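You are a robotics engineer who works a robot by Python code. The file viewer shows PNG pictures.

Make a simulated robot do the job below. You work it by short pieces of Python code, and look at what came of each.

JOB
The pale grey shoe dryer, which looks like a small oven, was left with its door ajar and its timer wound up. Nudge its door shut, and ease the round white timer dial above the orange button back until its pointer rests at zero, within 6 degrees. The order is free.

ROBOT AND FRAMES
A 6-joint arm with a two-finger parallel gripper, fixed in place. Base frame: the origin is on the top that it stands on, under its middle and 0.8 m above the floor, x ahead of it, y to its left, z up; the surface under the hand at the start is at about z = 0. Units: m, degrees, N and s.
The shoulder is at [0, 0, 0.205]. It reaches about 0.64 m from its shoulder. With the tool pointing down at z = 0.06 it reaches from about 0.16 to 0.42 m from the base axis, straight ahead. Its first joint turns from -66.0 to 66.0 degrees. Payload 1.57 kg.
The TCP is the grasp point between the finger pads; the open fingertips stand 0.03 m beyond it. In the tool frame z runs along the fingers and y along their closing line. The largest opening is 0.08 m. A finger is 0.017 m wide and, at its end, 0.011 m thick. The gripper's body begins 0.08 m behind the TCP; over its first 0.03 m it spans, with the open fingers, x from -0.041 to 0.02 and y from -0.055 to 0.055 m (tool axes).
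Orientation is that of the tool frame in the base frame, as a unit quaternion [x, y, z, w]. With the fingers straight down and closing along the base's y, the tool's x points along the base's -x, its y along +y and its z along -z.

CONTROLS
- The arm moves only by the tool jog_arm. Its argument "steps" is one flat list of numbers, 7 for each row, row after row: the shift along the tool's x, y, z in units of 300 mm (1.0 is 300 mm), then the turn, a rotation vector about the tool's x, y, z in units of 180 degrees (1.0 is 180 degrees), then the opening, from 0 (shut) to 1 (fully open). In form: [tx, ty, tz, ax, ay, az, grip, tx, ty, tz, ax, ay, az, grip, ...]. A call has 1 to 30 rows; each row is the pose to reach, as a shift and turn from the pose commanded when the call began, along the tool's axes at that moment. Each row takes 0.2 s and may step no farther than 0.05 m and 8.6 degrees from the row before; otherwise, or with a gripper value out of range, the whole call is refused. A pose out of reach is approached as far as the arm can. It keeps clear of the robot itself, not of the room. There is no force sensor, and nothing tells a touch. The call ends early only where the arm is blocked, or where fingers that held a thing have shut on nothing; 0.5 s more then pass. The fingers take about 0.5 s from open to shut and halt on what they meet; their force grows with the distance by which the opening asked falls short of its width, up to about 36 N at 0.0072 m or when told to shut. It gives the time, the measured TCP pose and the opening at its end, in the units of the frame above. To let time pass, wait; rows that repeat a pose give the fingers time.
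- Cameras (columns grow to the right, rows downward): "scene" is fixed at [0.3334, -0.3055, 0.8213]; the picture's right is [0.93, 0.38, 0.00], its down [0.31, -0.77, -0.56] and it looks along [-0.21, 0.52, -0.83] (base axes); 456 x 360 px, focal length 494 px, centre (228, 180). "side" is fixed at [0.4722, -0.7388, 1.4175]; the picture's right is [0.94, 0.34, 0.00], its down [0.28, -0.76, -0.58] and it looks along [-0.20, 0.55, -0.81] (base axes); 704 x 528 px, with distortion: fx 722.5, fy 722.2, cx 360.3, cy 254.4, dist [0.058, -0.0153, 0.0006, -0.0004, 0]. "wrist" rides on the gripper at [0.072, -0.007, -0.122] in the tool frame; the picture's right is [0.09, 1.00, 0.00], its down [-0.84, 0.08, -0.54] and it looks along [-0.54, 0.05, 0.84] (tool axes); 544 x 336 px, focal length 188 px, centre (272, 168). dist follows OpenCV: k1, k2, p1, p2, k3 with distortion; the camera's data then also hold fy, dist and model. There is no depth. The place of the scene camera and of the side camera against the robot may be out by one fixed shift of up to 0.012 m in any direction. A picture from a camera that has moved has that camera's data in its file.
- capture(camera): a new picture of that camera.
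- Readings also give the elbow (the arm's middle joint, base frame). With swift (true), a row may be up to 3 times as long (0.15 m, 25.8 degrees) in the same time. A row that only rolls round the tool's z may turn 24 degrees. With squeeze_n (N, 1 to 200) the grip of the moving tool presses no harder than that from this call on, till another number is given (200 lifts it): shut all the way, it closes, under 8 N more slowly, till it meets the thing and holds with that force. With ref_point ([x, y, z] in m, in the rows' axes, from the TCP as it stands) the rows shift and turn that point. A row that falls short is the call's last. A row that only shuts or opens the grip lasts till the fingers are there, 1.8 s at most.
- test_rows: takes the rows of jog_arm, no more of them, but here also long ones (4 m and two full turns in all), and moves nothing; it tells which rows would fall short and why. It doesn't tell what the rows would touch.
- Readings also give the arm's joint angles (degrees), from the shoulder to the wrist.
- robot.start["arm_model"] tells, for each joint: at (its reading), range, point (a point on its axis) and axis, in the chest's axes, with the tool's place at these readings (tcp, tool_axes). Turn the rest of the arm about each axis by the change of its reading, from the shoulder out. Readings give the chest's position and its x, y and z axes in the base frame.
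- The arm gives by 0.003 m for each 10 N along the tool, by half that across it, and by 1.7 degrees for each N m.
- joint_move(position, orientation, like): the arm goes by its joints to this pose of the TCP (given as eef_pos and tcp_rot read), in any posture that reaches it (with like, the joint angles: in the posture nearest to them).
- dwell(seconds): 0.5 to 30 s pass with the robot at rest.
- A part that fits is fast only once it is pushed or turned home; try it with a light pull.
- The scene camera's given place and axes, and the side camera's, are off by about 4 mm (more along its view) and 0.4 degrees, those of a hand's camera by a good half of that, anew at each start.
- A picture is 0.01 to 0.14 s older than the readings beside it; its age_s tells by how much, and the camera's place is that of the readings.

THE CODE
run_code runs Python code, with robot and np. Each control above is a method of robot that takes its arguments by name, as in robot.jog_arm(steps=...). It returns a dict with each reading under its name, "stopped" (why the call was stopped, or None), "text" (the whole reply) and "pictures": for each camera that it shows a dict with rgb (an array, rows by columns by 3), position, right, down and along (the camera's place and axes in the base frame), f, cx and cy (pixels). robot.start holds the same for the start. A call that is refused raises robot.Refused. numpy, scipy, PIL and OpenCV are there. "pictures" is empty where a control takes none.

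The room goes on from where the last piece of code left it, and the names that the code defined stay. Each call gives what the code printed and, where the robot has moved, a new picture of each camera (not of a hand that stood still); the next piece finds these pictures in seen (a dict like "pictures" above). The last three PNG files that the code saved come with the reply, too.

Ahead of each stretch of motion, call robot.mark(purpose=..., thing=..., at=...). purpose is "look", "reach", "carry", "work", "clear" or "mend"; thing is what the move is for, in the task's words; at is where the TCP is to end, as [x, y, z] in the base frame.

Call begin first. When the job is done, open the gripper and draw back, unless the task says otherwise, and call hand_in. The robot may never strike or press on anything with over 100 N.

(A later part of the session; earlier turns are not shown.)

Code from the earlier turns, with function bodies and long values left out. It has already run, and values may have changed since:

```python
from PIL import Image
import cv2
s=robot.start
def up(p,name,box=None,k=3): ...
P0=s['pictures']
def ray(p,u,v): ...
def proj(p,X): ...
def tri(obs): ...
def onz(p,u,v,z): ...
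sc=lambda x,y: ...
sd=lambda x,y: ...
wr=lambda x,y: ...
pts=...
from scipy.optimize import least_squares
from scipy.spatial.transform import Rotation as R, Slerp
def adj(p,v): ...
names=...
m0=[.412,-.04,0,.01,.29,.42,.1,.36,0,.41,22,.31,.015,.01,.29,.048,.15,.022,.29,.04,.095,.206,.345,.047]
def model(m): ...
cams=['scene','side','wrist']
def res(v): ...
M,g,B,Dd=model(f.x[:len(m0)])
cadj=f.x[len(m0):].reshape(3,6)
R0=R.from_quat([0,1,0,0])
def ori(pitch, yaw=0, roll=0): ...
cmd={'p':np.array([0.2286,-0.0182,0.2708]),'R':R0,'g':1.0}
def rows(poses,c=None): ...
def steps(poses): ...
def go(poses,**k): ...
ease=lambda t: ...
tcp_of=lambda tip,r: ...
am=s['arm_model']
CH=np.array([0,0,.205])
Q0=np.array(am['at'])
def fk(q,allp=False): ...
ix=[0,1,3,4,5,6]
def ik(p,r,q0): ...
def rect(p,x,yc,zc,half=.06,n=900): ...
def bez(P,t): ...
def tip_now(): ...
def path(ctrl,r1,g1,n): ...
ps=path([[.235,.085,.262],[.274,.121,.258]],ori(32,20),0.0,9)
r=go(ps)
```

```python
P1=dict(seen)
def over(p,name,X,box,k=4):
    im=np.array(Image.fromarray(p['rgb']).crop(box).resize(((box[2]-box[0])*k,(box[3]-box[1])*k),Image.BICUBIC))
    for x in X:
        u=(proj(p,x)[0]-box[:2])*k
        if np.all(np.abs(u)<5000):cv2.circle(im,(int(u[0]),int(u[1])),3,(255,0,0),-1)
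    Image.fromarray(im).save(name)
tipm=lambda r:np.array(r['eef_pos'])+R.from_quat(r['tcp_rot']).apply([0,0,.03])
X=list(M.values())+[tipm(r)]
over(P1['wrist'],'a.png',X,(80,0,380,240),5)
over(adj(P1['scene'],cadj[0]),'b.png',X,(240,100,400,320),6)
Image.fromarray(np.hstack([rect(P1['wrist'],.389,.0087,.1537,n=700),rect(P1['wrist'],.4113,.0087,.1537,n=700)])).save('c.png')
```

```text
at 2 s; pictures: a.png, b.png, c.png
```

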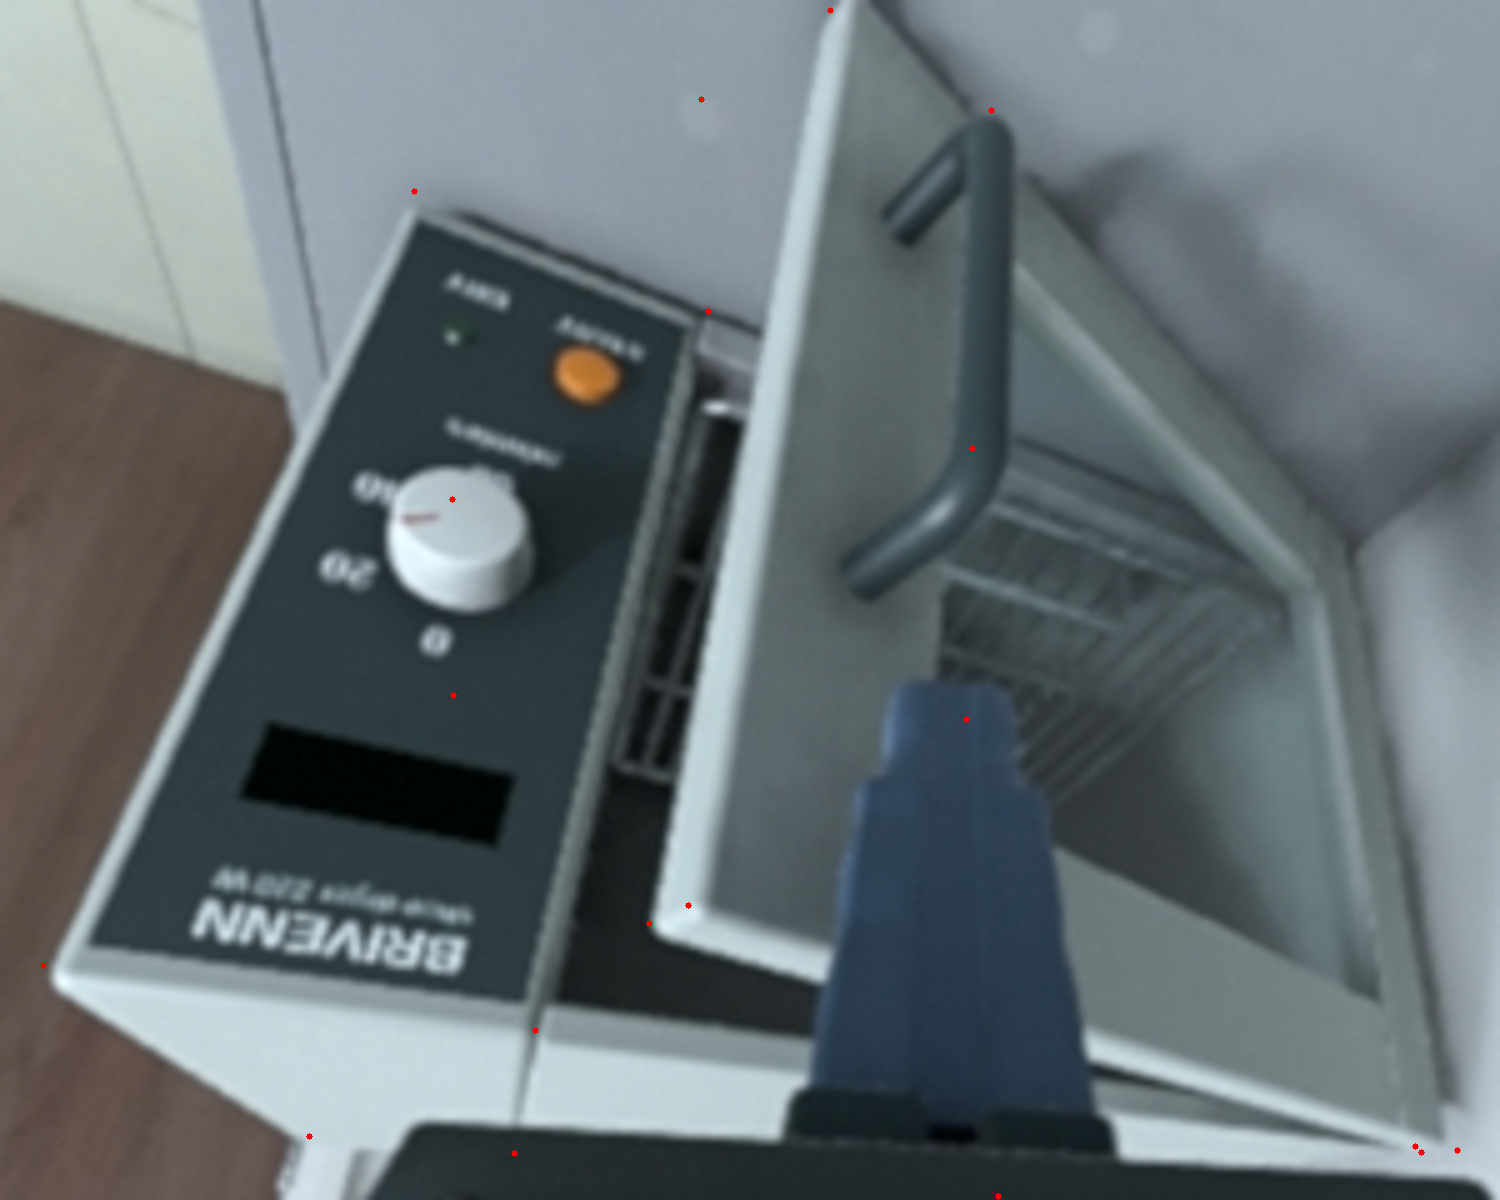

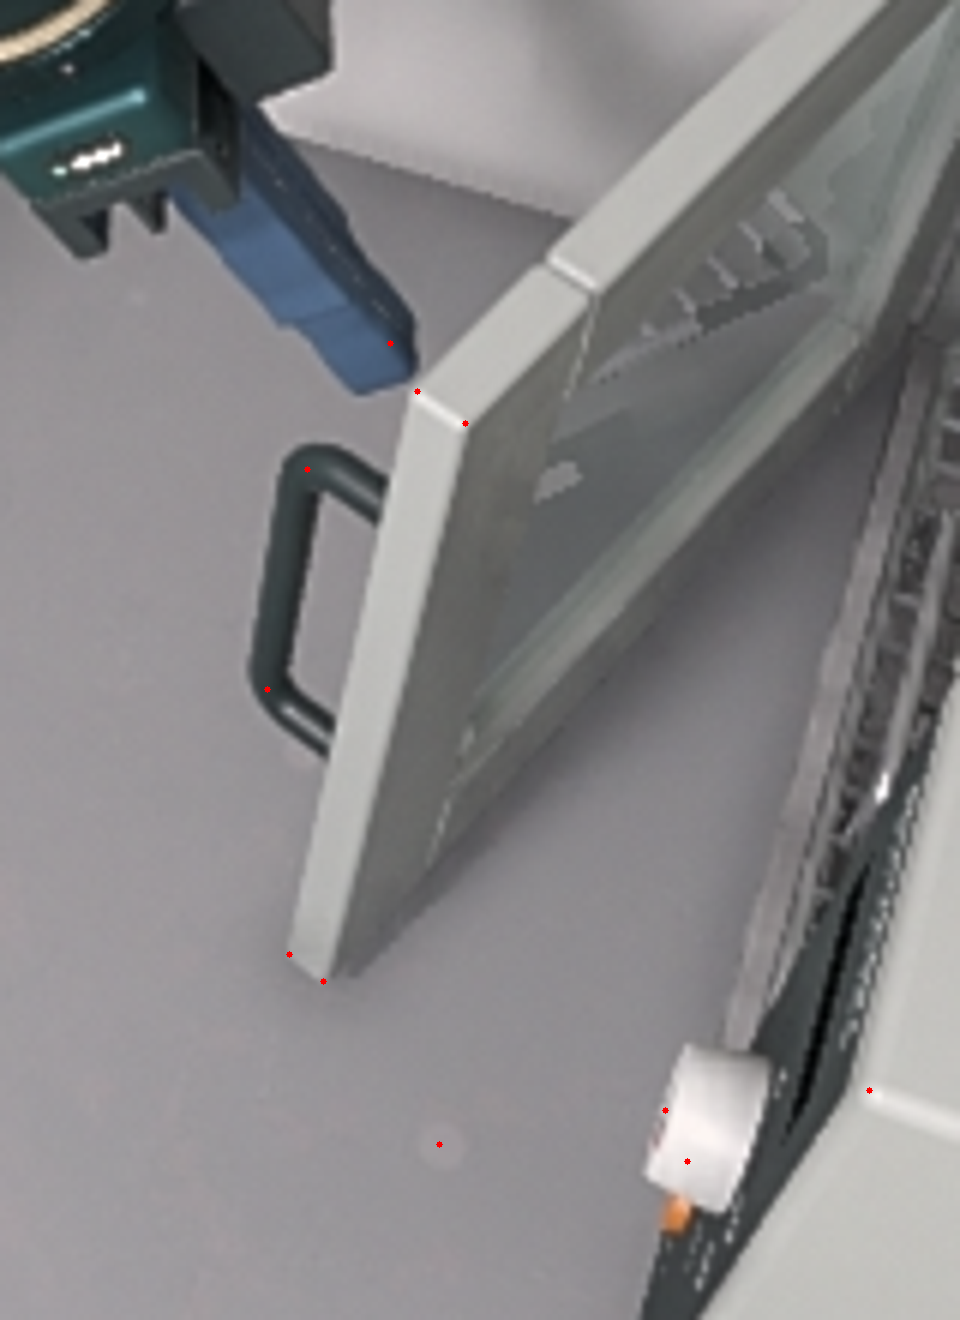

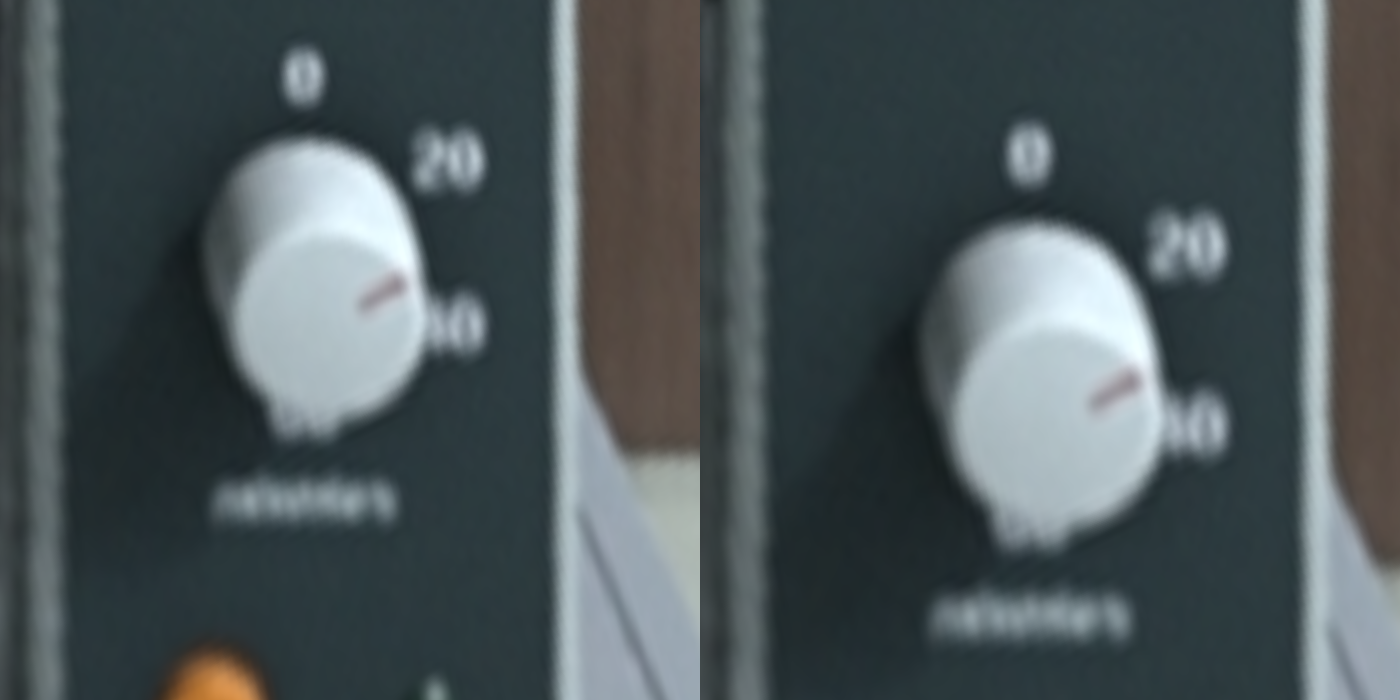

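```python
def adjw(p,v):
    A=np.stack([p['right'],p['down'],p['along']],1)
    return adj(p,np.r_[A@v[:3],A@v[3:]])
w1=lambda x,y:(P1['wrist'],80+x/5,y/5)
pts['door top outer free']=[sc(275,578),sd(127,447),w1(708,908)]
pts['door top inner free']=[sc(312,603),sd(150,458),w1(655,937)]
pts['body top near']=[sc(580,1052),sd(315,729),w1(48,988)]
pts['body top seam']=[sc(648,755),sd(368,550),w1(530,1034)]
pts['body bot near']=[sc(397,1322),sd(254,1003),wr(106,285),w1(413,206)]
pts['body bot seam']=[wr(271,292),w1(703,318)]
pts['dial face']=[sc(443,1062),sd(265,785),wr(196,430),w1(458,514)]
pts['spot']=[sc(294,1083),sd(180,843),wr(260,186),w1(701,119)]
pts['handle top']=[sc(205,630),sd(88,487),wr(612,265),w1(972,490)]
pts['handle bot']=[sc(178,780),sd(78,610),wr(483,128),w1(985,137)]
# marks on the panel plane
panel={'zero':[wr(197,514),w1(436,641)],'20':[wr(133,482),w1(348,570)],'led':[wr(145,338),w1(455,334)],'minutes':[wr(193,387),w1(503,443)],'start':[wr(219,317),w1(600,339)],'dry':[wr(148,313),w1(478,291)]}
kind={id(P0['scene']):0,id(P0['side']):1,id(P0['wrist']):2,id(P1['scene']):0,id(P1['side']):1,id(P1['wrist']):2}
known=[]
r1=r
def fit():
    pn=list(panel);n0=len(m0)
    def res(v):
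        M,g,B,Dd=model(v[:n0]);c=v[n0:n0+18].reshape(3,6);pp=v[n0+18:].reshape(-1,2);C={}
        def cam(p):
            if id(p) not in C:C[id(p)]=adjw(p,c[2]) if kind[id(p)]==2 else adj(p,c[kind[id(p)]])
            return C[id(p)]
        o=[]
        for k,ob in pts.items():
            if k in M:
                for p,u,w in ob:o+=list((proj(cam(p),M[k])[0]-[u,w])/(0.4 if k in('dial face','spot') else 1.5 if 'handle' in k else .8))
        for k,yz in zip(pn,pp):
            for p,u,w in panel[k]:o+=list((proj(cam(p),B(-.0005,*yz))[0]-[u,w])/.35)
        for X,(p,u,w) in known:o+=list((proj(cam(p),X)[0]-[u,w])/.8)
        return np.r_[o,(c/np.array([[.008]*3+[.4]*3,[.008]*3+[.4]*3,[.0025]*3+[.25]*3])).ravel()]
    f=least_squares(res,np.r_[m0,np.zeros(18),[.05,.12]*len(pn)],x_scale='jac')
    sd_=np.sqrt(np.diag(np.linalg.inv(f.jac.T@f.jac)))
    print(f.cost,len(f.fun));print(', '.join('%s %.4f(%.4f)'%t for t in zip(names,f.x,sd_)));print(f.x[n0:n0+18].reshape(3,6).round(4))
    Mm=model(f.x[:n0])
    for k,yz in zip(pn,f.x[n0+18:].reshape(-1,2)):print(k,Mm[2](0,*yz).round(4))
    print('dial',Mm[0]['dial face'].round(4))
    return Mm,f.x[n0:n0+18].reshape(3,6)
np.set_printoptions(suppress=True)
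(M,g,B,Dd),cadj=fit()
for k in M:print(k,M[k].round(4))
over(adjw(P1['wrist'],cadj[2]),'a.png',list(M.values())+[tipm(r)],(80,0,380,240),5)
```

```text
34.984905994380036 142
x0 0.4092(0.0020), y0 -0.0369(0.0024), yaw 0.0541(0.2454), zb 0.0135(0.0017), zt 0.2988(0.0015), W 0.4154(0.0027), Wp 0.1021(0.0008), D 0.3567(0.0018), hx -0.0041(0.0011), hy 0.4148(0.0026), ang 20.1303(0.2181), L 0.3150(0.0023), T 0.0137(0.0007), dzb 0.0125(0.0021), dzt 0.2996(0.0013), dy 0.0495(0.0006), dz 0.1553(0.0012), dh 0.0214(0.0006), hs 0.2930(0.0027), hn 0.0349(0.0010), hz0 0.1013(0.0032), hz1 0.2137(0.0022), sx 0.3435(0.0020), sy 0.0517(0.0023)
[[-0.0046  0.0027  0.0036 -0.0083  0.2119  0.008 ]
 [-0.001   0.0077  0.0015 -0.0211  0.0262 -0.2072]
 [ 0.004   0.0008 -0.0048  0.0352 -0.0026  0.6008]]
zero [0.4092 0.0138 0.1856]
20 [ 0.4092 -0.0136  0.1697]
led [ 0.4092 -0.0103  0.0656]
minutes [0.4092 0.0142 0.1049]
start [0.4092 0.0327 0.0426]
dry [ 0.4092 -0.0087  0.042 ]
dial [0.3878 0.0126 0.1553]
door top outer free [0.2837 0.0868 0.2996]
door top inner free [0.2966 0.0821 0.2996]
door bot outer free [0.2837 0.0868 0.0125]
door bot inner free [0.2966 0.0821 0.0125]
door top hinge outer [0.3919 0.3826 0.2996]
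door top hinge inner [0.4047 0.3779 0.2996]
body top hinge [0.4088 0.3785 0.2988]
body top seam [0.4091 0.0652 0.2988]
body top near [ 0.4092 -0.0369  0.2988]
body bot near [ 0.4092 -0.0369  0.0135]
body bot seam [0.4091 0.0652 0.0135]
back near [ 0.7659 -0.0366  0.2988]
back far [0.7655 0.3789 0.2988]
back seam [0.7658 0.0656 0.2988]
back bot [ 0.7659 -0.0366  0.0135]
dial face [0.3878 0.0126 0.1553]
handle top [0.2585 0.1194 0.2137]
handle bot [0.2585 0.1194 0.1013]
spot [0.3435 0.0517 0.    ]
at 2 s; pictures: a.png
```

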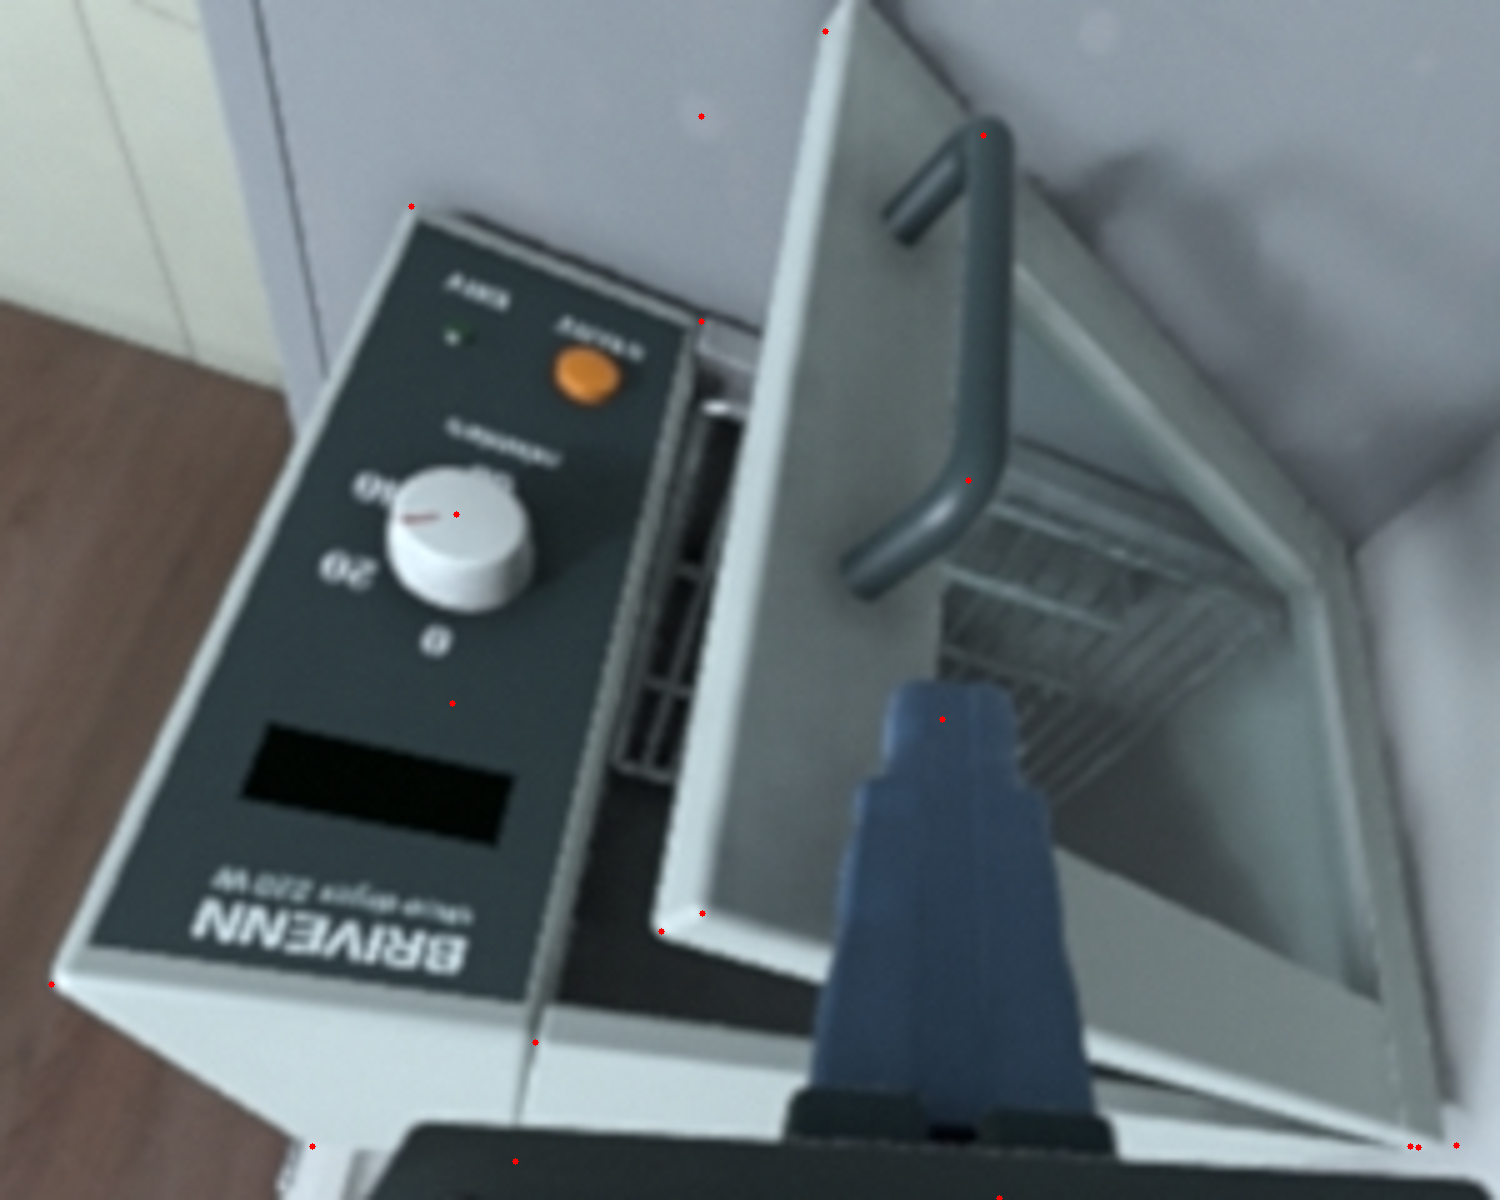

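```python
ps=path([[.335,.101,.257],[.383,.100,.256]],ori(42,14),0.0,13)
print(steps(ps),robot.test_rows(steps=rows(ps))['text'],ik(ps[-1][0],ps[-1][1],Q0).round(0))
robot.mark(purpose='work',thing='shoe dryer door',at=ps[-1][0].tolist())
r2=go(ps)
```

```text
(np.float64(0.012399891332030857), np.float64(1.3424986462220907)) every row is in reach [-25.   3.   0.  95. -11.  42.  16.]
clock: 5.3
eef_pos: [0.3633, 0.0944, 0.2782]
tcp_rot: [-0.113, 0.927, 0.044, 0.356]
width: 0.0
joint angles: [-24.8, 2.5, 0.0, 94.5, -10.6, 42.1, 16.0]
elbow: [0.0303, 0.015, 0.4291]
joints allow a turn about the tool's z of: [150.0, -190.0]
chest position: [-0.0001, -0.0006, 0.2046]
chest axes: [[1.0, 0.0, 0.0], [0.0, 1.0, 0.0], [0.0, 0.0, 1.0]]
stopped None cmd [0.3635 0.0951 0.2783] err [-0.0002 -0.0007 -0.0001] [ 0.07 -0.01 -0.08]
at 5 s; pictures: scene, wrist, side
```

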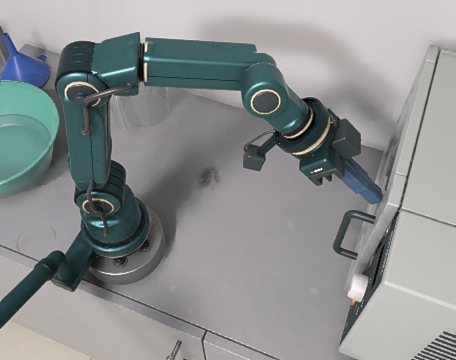

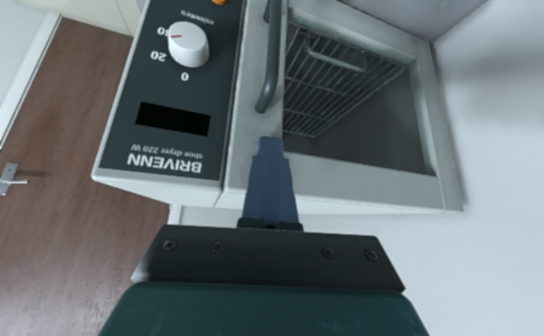

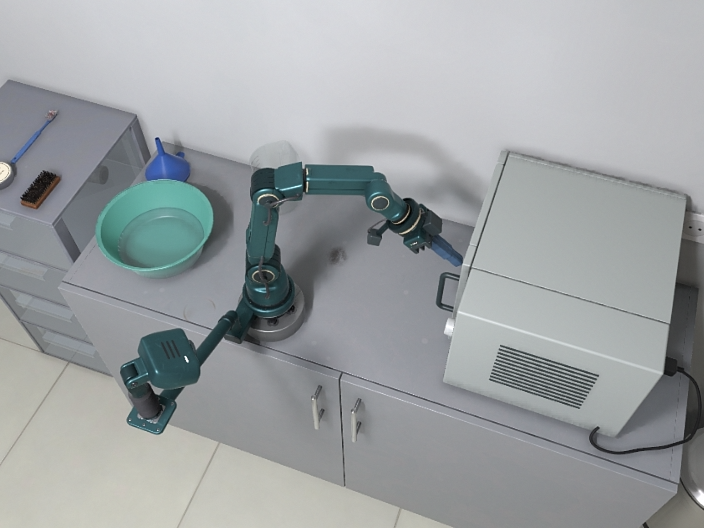

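```python
P2=dict(seen)
up(P2['scene'],'a.png',(340,35,456,235),7)
up(P2['side'],'b.png',(430,140,530,290),9)
up(P2['wrist'],'c.png',(80,0,380,240),5)
```

```text
at 5 s; pictures: a.png, b.png, c.png
```

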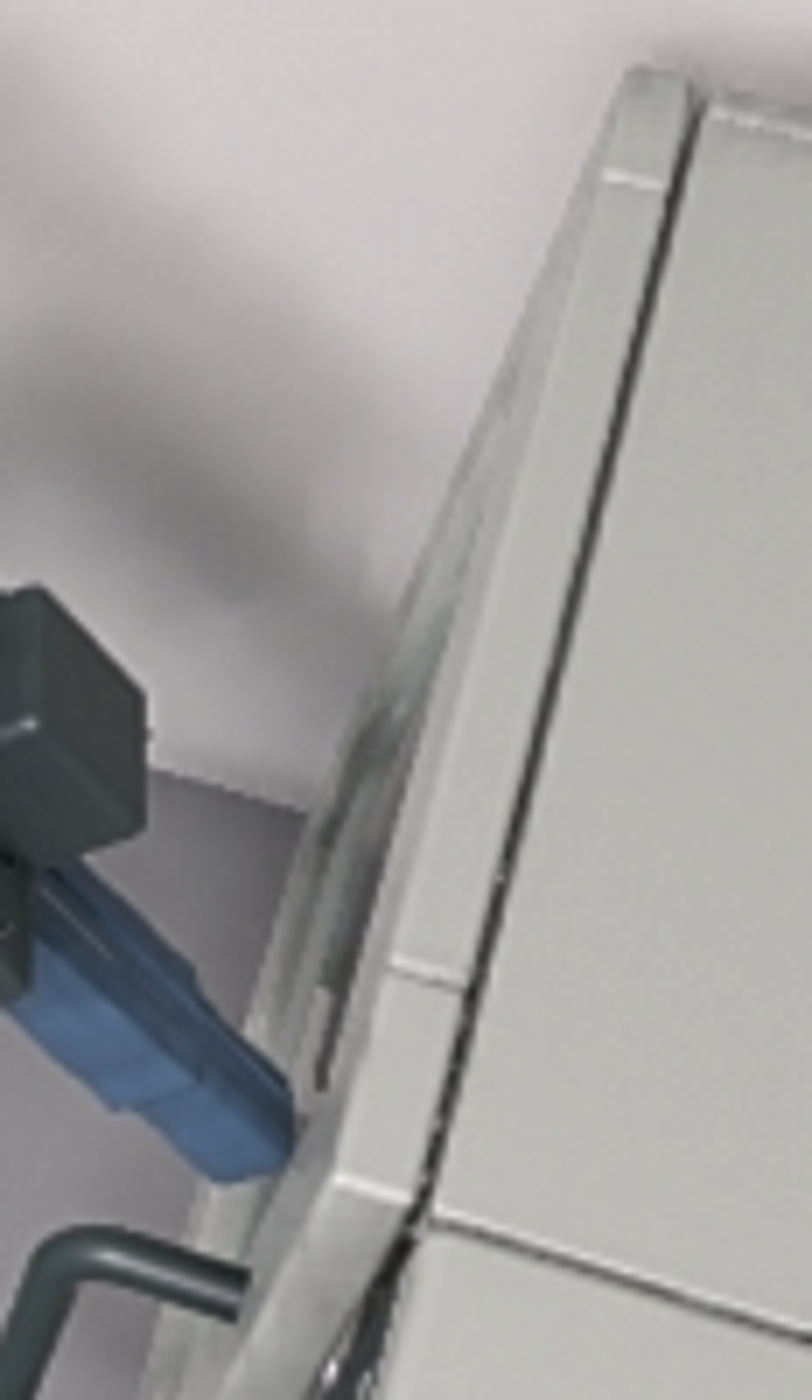

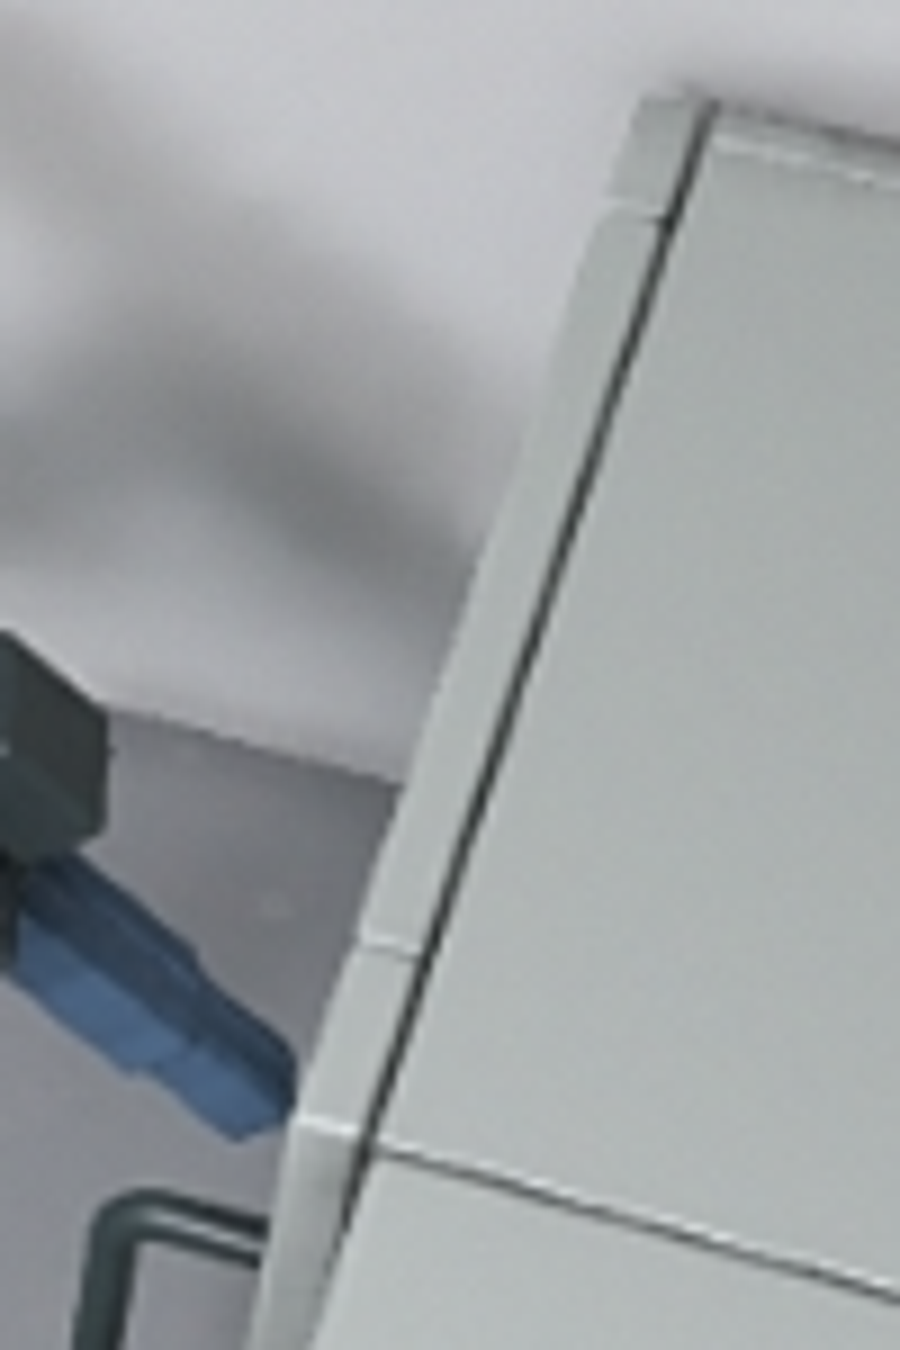

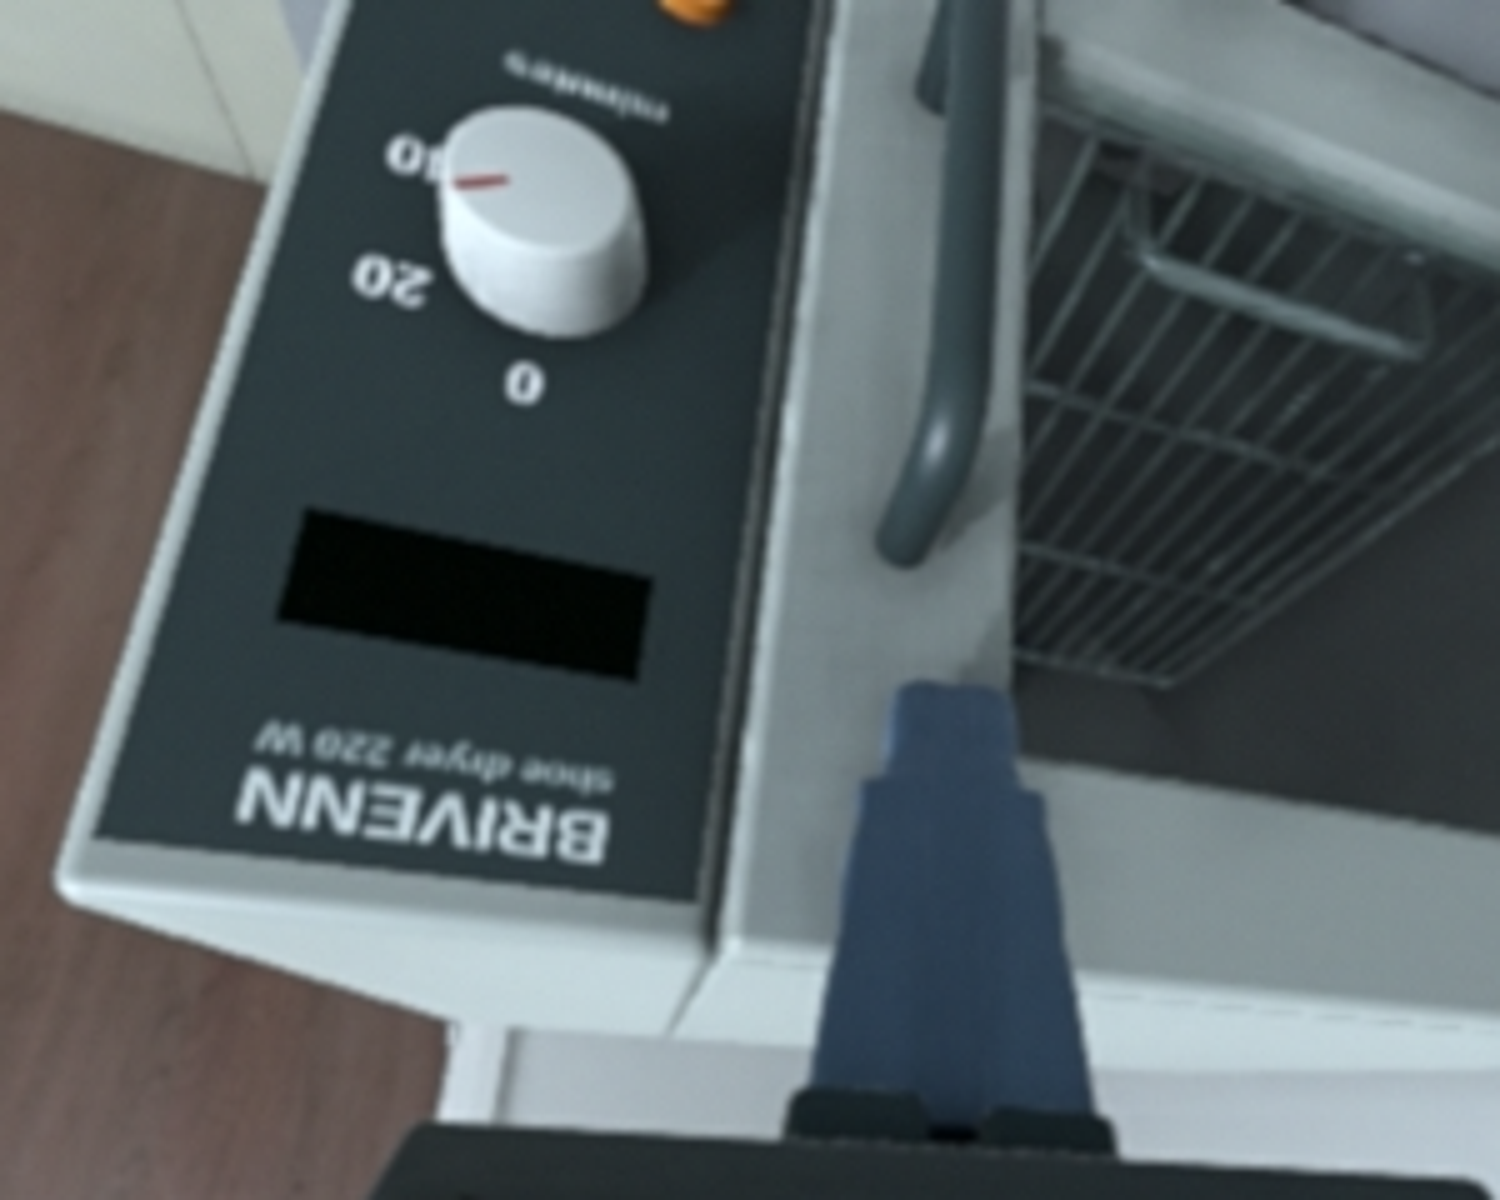

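```python
from scipy.ndimage import map_coordinates
for n,i in zip(cams,range(3)):kind[id(P2[n])]=i
w2=lambda x,y:(P2['wrist'],80+x/5,y/5)
pts['dial face'].append(w2(540,180));pts['body top near'].append(w2(50,896))
panel['zero'].append(w2(524,383));panel['20'].append(w2(392,281));panel['minutes'].append(w2(583,88))
panel['d1']=[w1(269,722),w2(306,507)];panel['d2']=[w1(516,775),w2(655,578)];panel['d3']=[w1(498,847),w2(637,684)];panel['d4']=[w1(239,797),w2(274,620)]
panel['c1']=[w1(86,946),w2(91,838)];panel['c2']=[w1(524,1002),w2(697,903)]
def toolpt(r,v):return np.array(r['eef_pos'])+R.from_quat(r['tcp_rot']).apply(v)
known=[(toolpt(r2,[.0075,0,.029]),w2(953,684)),(toolpt(r2,[0,-.010,.03]),(P2['scene'],340+255/7,35+1177/7)),(toolpt(r2,[0,-.010,.03]),(P2['side'],430+262/9,140+1135/9)),(toolpt(r1,[0,-.010,.03]),(P1['scene'],240+385/6,100+388/6))]
(M,g,B,Dd),cadj=fit()
def seam(P):
  for n,i in(('scene',0),('side',1)):
    p=adj(P[n],cadj[i]);G=p['rgb'].astype(float).mean(2);xs=np.arange(-.012,.008,.00025);o=[]
    for y0 in np.arange(.11,.39,.04):
        pr=np.mean([map_coordinates(G,(proj(p,np.array([B(x,y,g['zt']) for x in xs]))-.5).T[::-1],order=1) for y in np.linspace(y0,y0+.03,25)],0)
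        d=np.clip(np.median(np.r_[pr[:10],pr[-10:]])-pr,0,None);w=xs[d>d.max()/2]
        o.append((round(y0,2),round((w[-1]-w[0])*1000,1),round(d.sum()/4),round((d*xs).sum()/d.sum()*1000,2)))
    print(n,np.array(o).T)
seam(P2)
pw=adjw(P2['wrist'],cadj[2]);D=M['dial face']
Image.fromarray(np.hstack([rect(pw,D[0],D[1],D[2],half=.04,n=800),rect(pw,g['x0'],D[1],D[2],half=.04,n=800)])).save('c.png')
```

```text
53.99597130539848 184
x0 0.4114(0.0008), y0 -0.0388(0.0007), yaw 0.0776(0.2164), zb 0.0147(0.0015), zt 0.3001(0.0007), W 0.4144(0.0025), Wp 0.1022(0.0007), D 0.3564(0.0017), hx -0.0039(0.0011), hy 0.4138(0.0023), ang 20.1465(0.2139), L 0.3141(0.0021), T 0.0137(0.0007), dzb 0.0136(0.0019), dzt 0.3008(0.0007), dy 0.0505(0.0005), dz 0.1554(0.0008), dh 0.0206(0.0006), hs 0.2916(0.0025), hn 0.0354(0.0010), hz0 0.1012(0.0031), hz1 0.2140(0.0020), sx 0.3459(0.0007), sy 0.0504(0.0008)
[[-0.0019  0.0016  0.0033 -0.0144  0.1958  0.0537]
 [ 0.0012  0.0081  0.0011 -0.0649  0.0055 -0.1842]
 [ 0.0002  0.002  -0.0054 -0.0566  0.3181  0.602 ]]
zero [0.4113 0.0122 0.1865]
20 [ 0.4113 -0.015   0.1705]
led [ 0.4113 -0.0116  0.0666]
minutes [0.4113 0.0123 0.1058]
start [0.4113 0.0315 0.0434]
dry [ 0.4113 -0.0099  0.043 ]
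d1 [ 0.4113 -0.0191  0.2242]
d2 [0.4113 0.0428 0.2246]
d3 [0.4113 0.0427 0.248 ]
d4 [ 0.4113 -0.0192  0.2473]
c1 [ 0.4114 -0.0359  0.2902]
c2 [0.4112 0.059  0.2903]
dial [0.3907 0.0117 0.1554]
scene [[  0.11   0.15   0.19   0.23   0.27   0.31   0.35   0.39]
 [  2.8    2.8    2.5    2.8    2.8    2.8    3.     3.3 ]
 [360.   362.   350.   328.   329.   328.   343.   230.  ]
 [ -2.35  -2.4   -1.99  -1.78  -1.63  -1.45  -1.25  -1.04]]
side [[  0.11   0.15   0.19   0.23   0.27   0.31   0.35   0.39]
 [  3.3    3.3    3.3    3.3    3.3    3.5    3.5    3.8 ]
 [369.   370.   379.   337.   350.   313.   348.   271.  ]
 [ -2.97  -3.01  -2.65  -2.62  -2.56  -2.54  -2.51  -2.15]]
at 5 s; pictures: c.png
```

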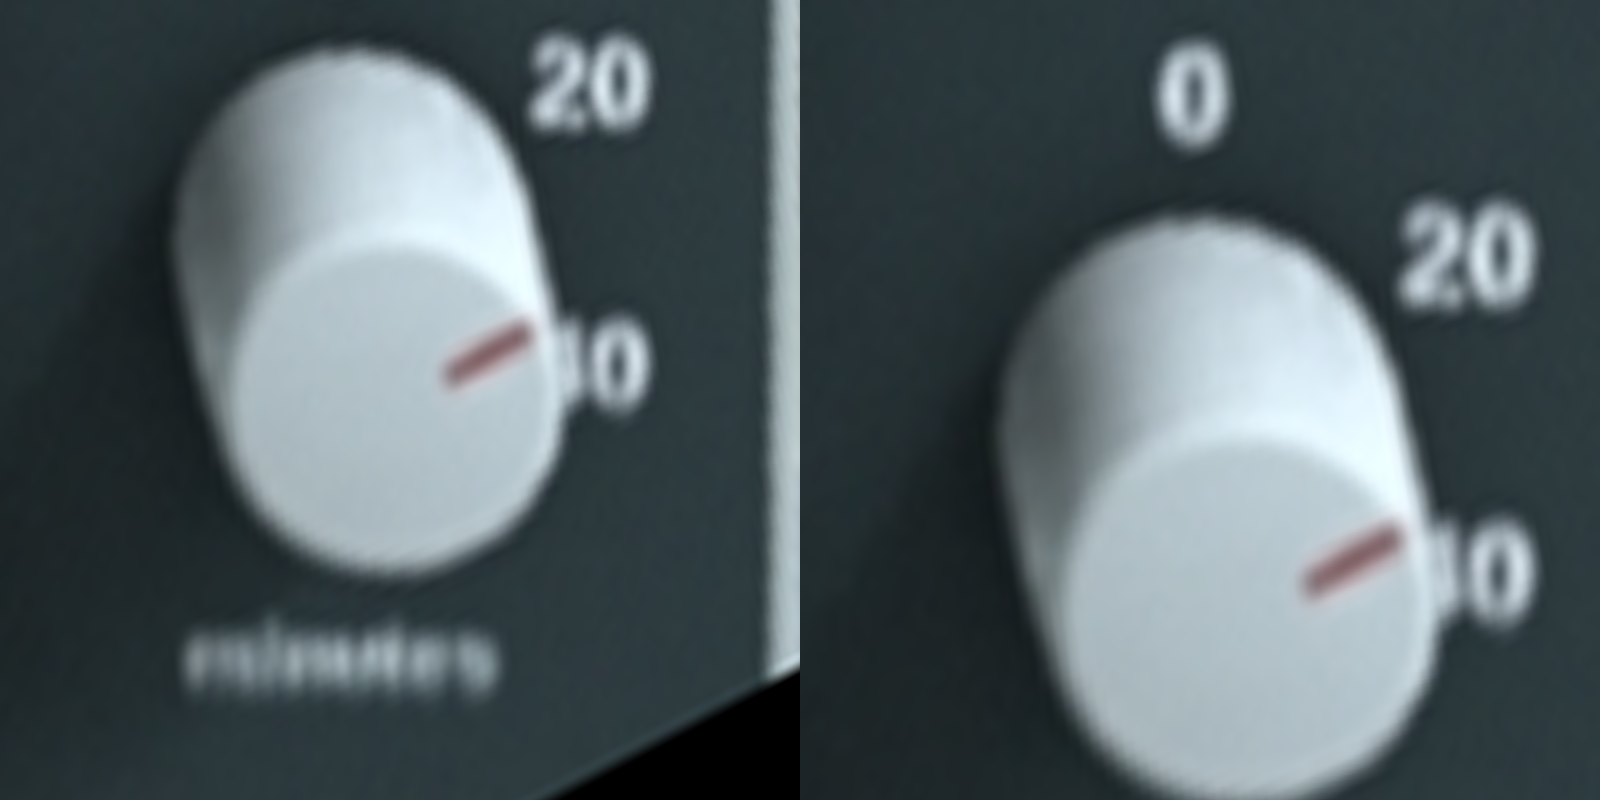

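```python
qn=np.array(r2['joint angles'])
ra=ori(47,9);pa=tcp_of([.352,.058,.254],ra);qa=ik(pa,ra,qn);print(qa.round(1))
AX=np.array([.398,.012,.155])
def dialpose(roll,pitch=70,back=0,lift=0):
    r=ori(pitch,0,roll)
    tip=AX+r.apply([0,0,.0065-back])+R.from_euler('x',roll,degrees=True).apply([0,0,lift])
    return tcp_of(tip,r),r
pb,rb=dialpose(8,65,.034,.003);qb=ik(pb,rb,[-10,10,0,140,10,-40,0]);print(qb.round(1),pb+rb.apply([0,0,.03]))
for t in np.linspace(0,1,9):
    p,rr=fk(qa+(qb-qa)*t);print((p+rr.apply([0,0,.03])).round(3),(p+rr.apply([0,.04,.03])).round(3),(p+rr.apply([0,-.04,.03])).round(3),(p+rr.apply([.072,-.007,-.122])).round(3))
q=qb
for ro in(8,0,-20,-40,-53,-58):
    q=ik(*dialpose(ro,72),q);print(ro,q.round(1))
print(ik(*dialpose(-53,66,.06),q).round(1))
```

```text
[-22.1 -11.5   0.  115.5 -18.8  31.1  25.3]
[-13.2   3.1   0.  145.7  15.3 -34.7   0.2] [0.37307654 0.00996501 0.1694797 ]
[0.352 0.058 0.254] [0.346 0.098 0.254] [0.358 0.018 0.254] [0.195 0.026 0.305]
[0.358 0.07  0.237] [0.35  0.109 0.239] [0.366 0.031 0.235] [0.201 0.03  0.284]
[0.363 0.077 0.223] [0.355 0.116 0.226] [0.372 0.039 0.219] [0.206 0.033 0.264]
[0.368 0.08  0.21 ] [0.36  0.118 0.215] [0.376 0.041 0.205] [0.21  0.034 0.245]
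[0.372 0.076 0.2  ] [0.364 0.115 0.206] [0.38  0.038 0.193] [0.212 0.032 0.227]
[0.376 0.068 0.19 ] [0.369 0.106 0.197] [0.382 0.029 0.183] [0.213 0.029 0.21 ]
[0.377 0.053 0.182] [0.372 0.092 0.189] [0.382 0.014 0.175] [0.212 0.023 0.194]
[0.377 0.034 0.175] [0.374 0.073 0.182] [ 0.379 -0.006  0.168] [0.21  0.014 0.18 ]
[0.373 0.01  0.169] [0.373 0.05  0.175] [ 0.373 -0.03   0.164] [0.205 0.003 0.167]
8 [-13.8  20.3   0.  143.8  12.9 -56.7   4.7]
0 [-16.8  20.3   0.  142.2  19.5 -55.3  -6.1]
-20 [-23.1  22.3   0.  138.2  34.3 -56.5 -32.3]
-40 [-28.1  27.1   0.  134.8  44.5 -62.8 -54.4]
-53 [-30.6  31.2   0.  132.8  48.6 -68.3 -66.5]
-58 [-31.4  33.    0.  132.2  49.7 -70.6 -70.7]
[-45.   20.1   0.  135.5  72.4 -66.7 -79.4]
at 5 s; pictures: none, as the robot has not moved
```

```python
for rr_ in(r1,r2):
    p,q_=fk(rr_['joint angles']);print('fk err',(p-rr_['eef_pos']).round(4),np.degrees((q_*R.from_quat(rr_['tcp_rot']).inv()).as_rotvec()).round(2))
az=lambda t:np.degrees(np.arctan2(t[1],t[0])+np.arcsin(.0404/np.hypot(t[0],t[1])))
t0=tip_now();n=16;ps=[];q=qn.copy();qp=q.copy()
cl=lambda x:ease(float(np.clip(x,0,1)))
for i in range(1,n+1):
    t=ease(i/n);tip=bez([t0,[.345,.075,.262],[.35,-.005,.27],[.358,.008,.205],[.372,.011,.172]],t)
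    w_in=cl(t/.35);w_out=cl((t-.72)/.28)
    yaw=(14*(1-w_in)+az(tip)*w_in)*(1-w_out)+3*w_out
    rr=ori(42+(65-42)*t,yaw,0)
    ps.append((tcp_of(tip,rr),rr,.72*cl((t-.1)/.7)))
    qq=ik(ps[-1][0],rr,2*q-qp);qp,q=q,qq
    print(tip.round(3),round(tip[1]+ps[-1][2]*.04+.014,3),q.round(0))
print(steps(ps))
tail=[(*dialpose(a,72),.5) for a in(4,-20,-40,-58)]
print(robot.test_rows(steps=rows(ps+tail))['text'])
```

```text
fk err [ 0.0007 -0.0001  0.    ] [-0.07 -0.   -0.1 ]
fk err [-0.0003  0.0005  0.0003] [-0.    0.14  0.14]
[0.381 0.099 0.256] 0.113 [-25.   2.   0.  96. -11.  41.  16.]
[0.377 0.095 0.257] 0.109 [-24.  -0.   0.  98. -11.  40.  16.]
[0.371 0.088 0.258] 0.102 [-23.  -3.   0. 101.  -9.  38.  13.]
[0.365 0.078 0.259] 0.093 [-21.  -6.   0. 105.  -6.  36.   8.]
[0.36  0.066 0.259] 0.082 [-17.  -9.   0. 108.  -2.  33.   3.]
[0.356 0.052 0.257] 0.072 [-15. -11.   0. 113.  -0.  29.   0.]
[0.354 0.038 0.252] 0.063 [-13. -13.   0. 118.  -0.  24.   0.]
[0.354 0.026 0.245] 0.057 [-11. -14.   0. 123.  -0.  17.   0.]
[0.356 0.017 0.234] 0.054 [ -9. -14.   0. 129.  -0.  10.   0.]
[0.358 0.012 0.221] 0.052 [ -8. -13.   0. 134.  -1.   1.   1.]
[0.361 0.009 0.208] 0.052 [ -8. -10.   0. 137.   6.  -7.  -6.]
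[0.364 0.009 0.196] 0.052 [-10.  -7.   0. 139.  16. -14. -13.]
[0.367 0.01  0.185] 0.052 [-12.  -4.   0. 141.  20. -21. -15.]
[0.37  0.01  0.178] 0.053 [-14.  -1.   0. 143.  21. -27. -14.]
[0.371 0.011 0.174] 0.054 [-14.   1.   0. 144.  20. -31. -12.]
[0.372 0.011 0.172] 0.054 [-14.   2.   0. 145.  19. -33. -12.]
(np.float64(0.014775163337522735), np.float64(2.941512191664398))
every row is in reach
at 5 s; pictures: scene, wrist, side
```

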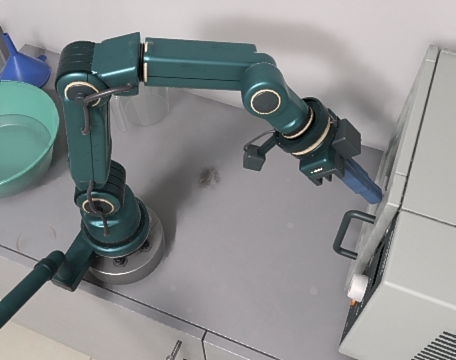

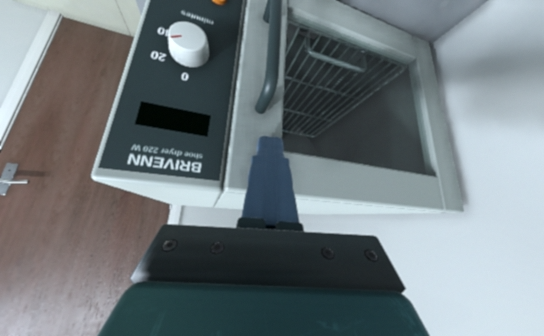

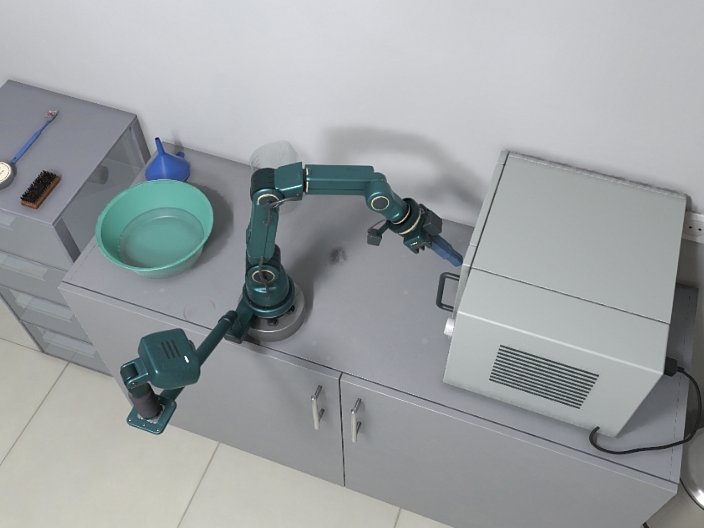

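```python
n=14;ps=[];q=qn.copy();qp=q.copy()
for i in range(1,n+1):
    t=ease(i/n);tip=bez([t0,[.345,.075,.262],[.35,-.005,.27],[.358,.008,.205],[.373,.011,.172]],t)
    w_in=cl(t/.35);w_out=float(np.clip((t-.8)/.2,0,1))**1.5
    yaw=(14*(1-w_in)+az(tip)*w_in)*(1-w_out)+4.5*w_out
    rr=ori(42+(65-42)*t,yaw,0)
    ps.append((tcp_of(tip,rr),rr,.72*cl((t-.1)/.7)))
    qq=ik(ps[-1][0],rr,2*q-qp);qp,q=q,qq;print(q.round(0))
tt=robot.test_rows(steps=rows(ps+tail))['text'];print(tt)
if 'every row is in reach' in tt:
    robot.mark(purpose='reach',thing='round white timer dial',at=ps[-1][0].tolist())
    r3=go(ps)
```

```text
[-25.   2.   0.  96. -11.  41.  16.]
[-24.  -1.   0.  99. -11.  39.  15.]
[-22.  -4.   0. 103.  -8.  37.  11.]
[-19.  -7.   0. 107.  -3.  34.   5.]
[-15. -11.   0. 112.  -0.  30.   0.]
[-13. -13.   0. 117.  -0.  25.   0.]
[-11. -14.   0. 123.  -0.  17.   0.]
[ -9. -14.   0. 130.  -0.   9.   0.]
[ -8. -12.   0. 132.  15.   2. -15.]
[ -8.  -9.   0. 140.   0. -12.  -0.]
[ -9.  -5.   0. 143.   5. -20.  -4.]
[-11.  -1.   0. 144.  10. -27.  -6.]
[-12.   1.   0. 145.  12. -32.  -8.]
[-13.   2.   0. 145.  13. -33.  -8.]
every row is in reach
clock: 8.6
eef_pos: [0.3459, 0.0096, 0.1839]
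tcp_rot: [-0.033, 0.843, 0.018, 0.537]
width: 0.0582
joint angles: [-13.0, 2.3, 0.0, 145.3, 14.4, -33.2, -8.8]
elbow: [0.0322, 0.0083, 0.4323]
joints allow a turn about the tool's z of: [180.0, -160.0]
chest position: [-0.0001, -0.0006, 0.2046]
chest axes: [[1.0, 0.0, 0.0], [0.0, 1.0, 0.0], [0.0, 0.0, 1.0]]
stopped None cmd [0.3459 0.0089 0.1847] err [ 0.      0.0007 -0.0008] [-0.29 -0.01 -0.2 ]
at 9 s; pictures: scene, wrist, side
```

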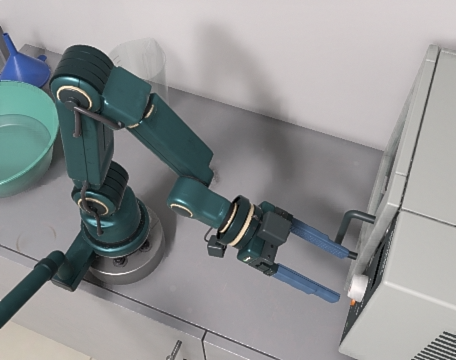

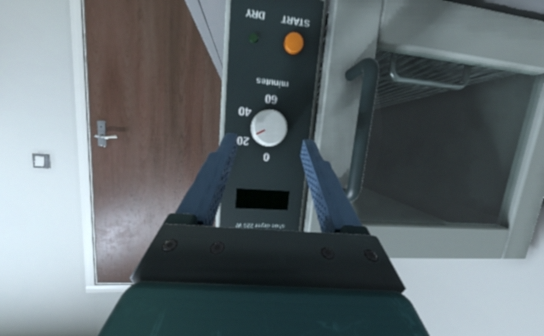

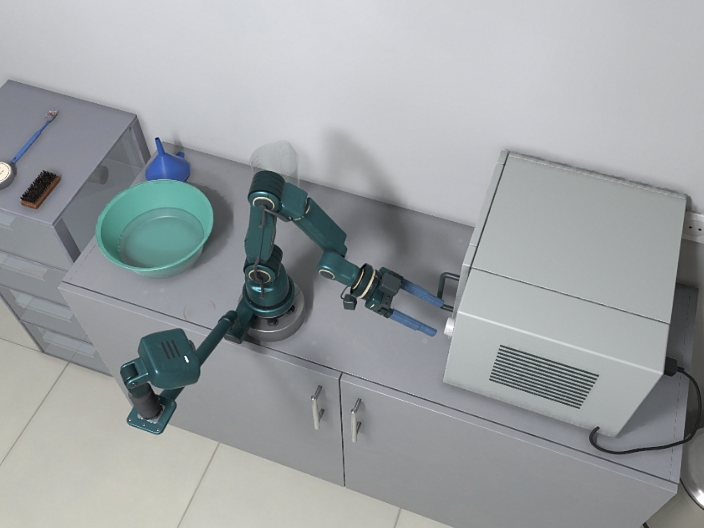

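```python
P3=dict(seen)
for n,i in zip(cams,range(3)):kind[id(P3[n])]=i
pw=adjw(P3['wrist'],cadj[2])
over(pw,'a.png',[D,[.4113,.0122,.1865],[.4113,.0123,.1058],toolpt(r3,[.0075,.029,.029]),toolpt(r3,[.0075,-.029,.029])],(200,0,340,230),6)
Image.fromarray(np.hstack([rect(pw,D[0],D[1],D[2],half=.04,n=800),rect(pw,g['x0'],D[1],D[2],half=.04,n=800)])).save('c.png')
seam(P3)
```

```text
scene [[  0.11   0.15   0.19   0.23   0.27   0.31   0.35   0.39]
 [  2.8    3.     2.8    2.8    2.8    2.8    3.     3.3 ]
 [359.   347.   340.   327.   329.   329.   341.   233.  ]
 [ -2.32  -2.4   -1.98  -1.77  -1.63  -1.43  -1.27  -1.03]]
side [[  0.11   0.15   0.19   0.23   0.27   0.31   0.35   0.39]
 [  3.     3.3    3.3    3.3    3.3    3.5    3.5    3.8 ]
 [368.   363.   377.   338.   350.   313.   348.   272.  ]
 [ -2.95  -2.99  -2.68  -2.61  -2.55  -2.52  -2.53  -2.13]]
at 9 s; pictures: a.png, c.png
```

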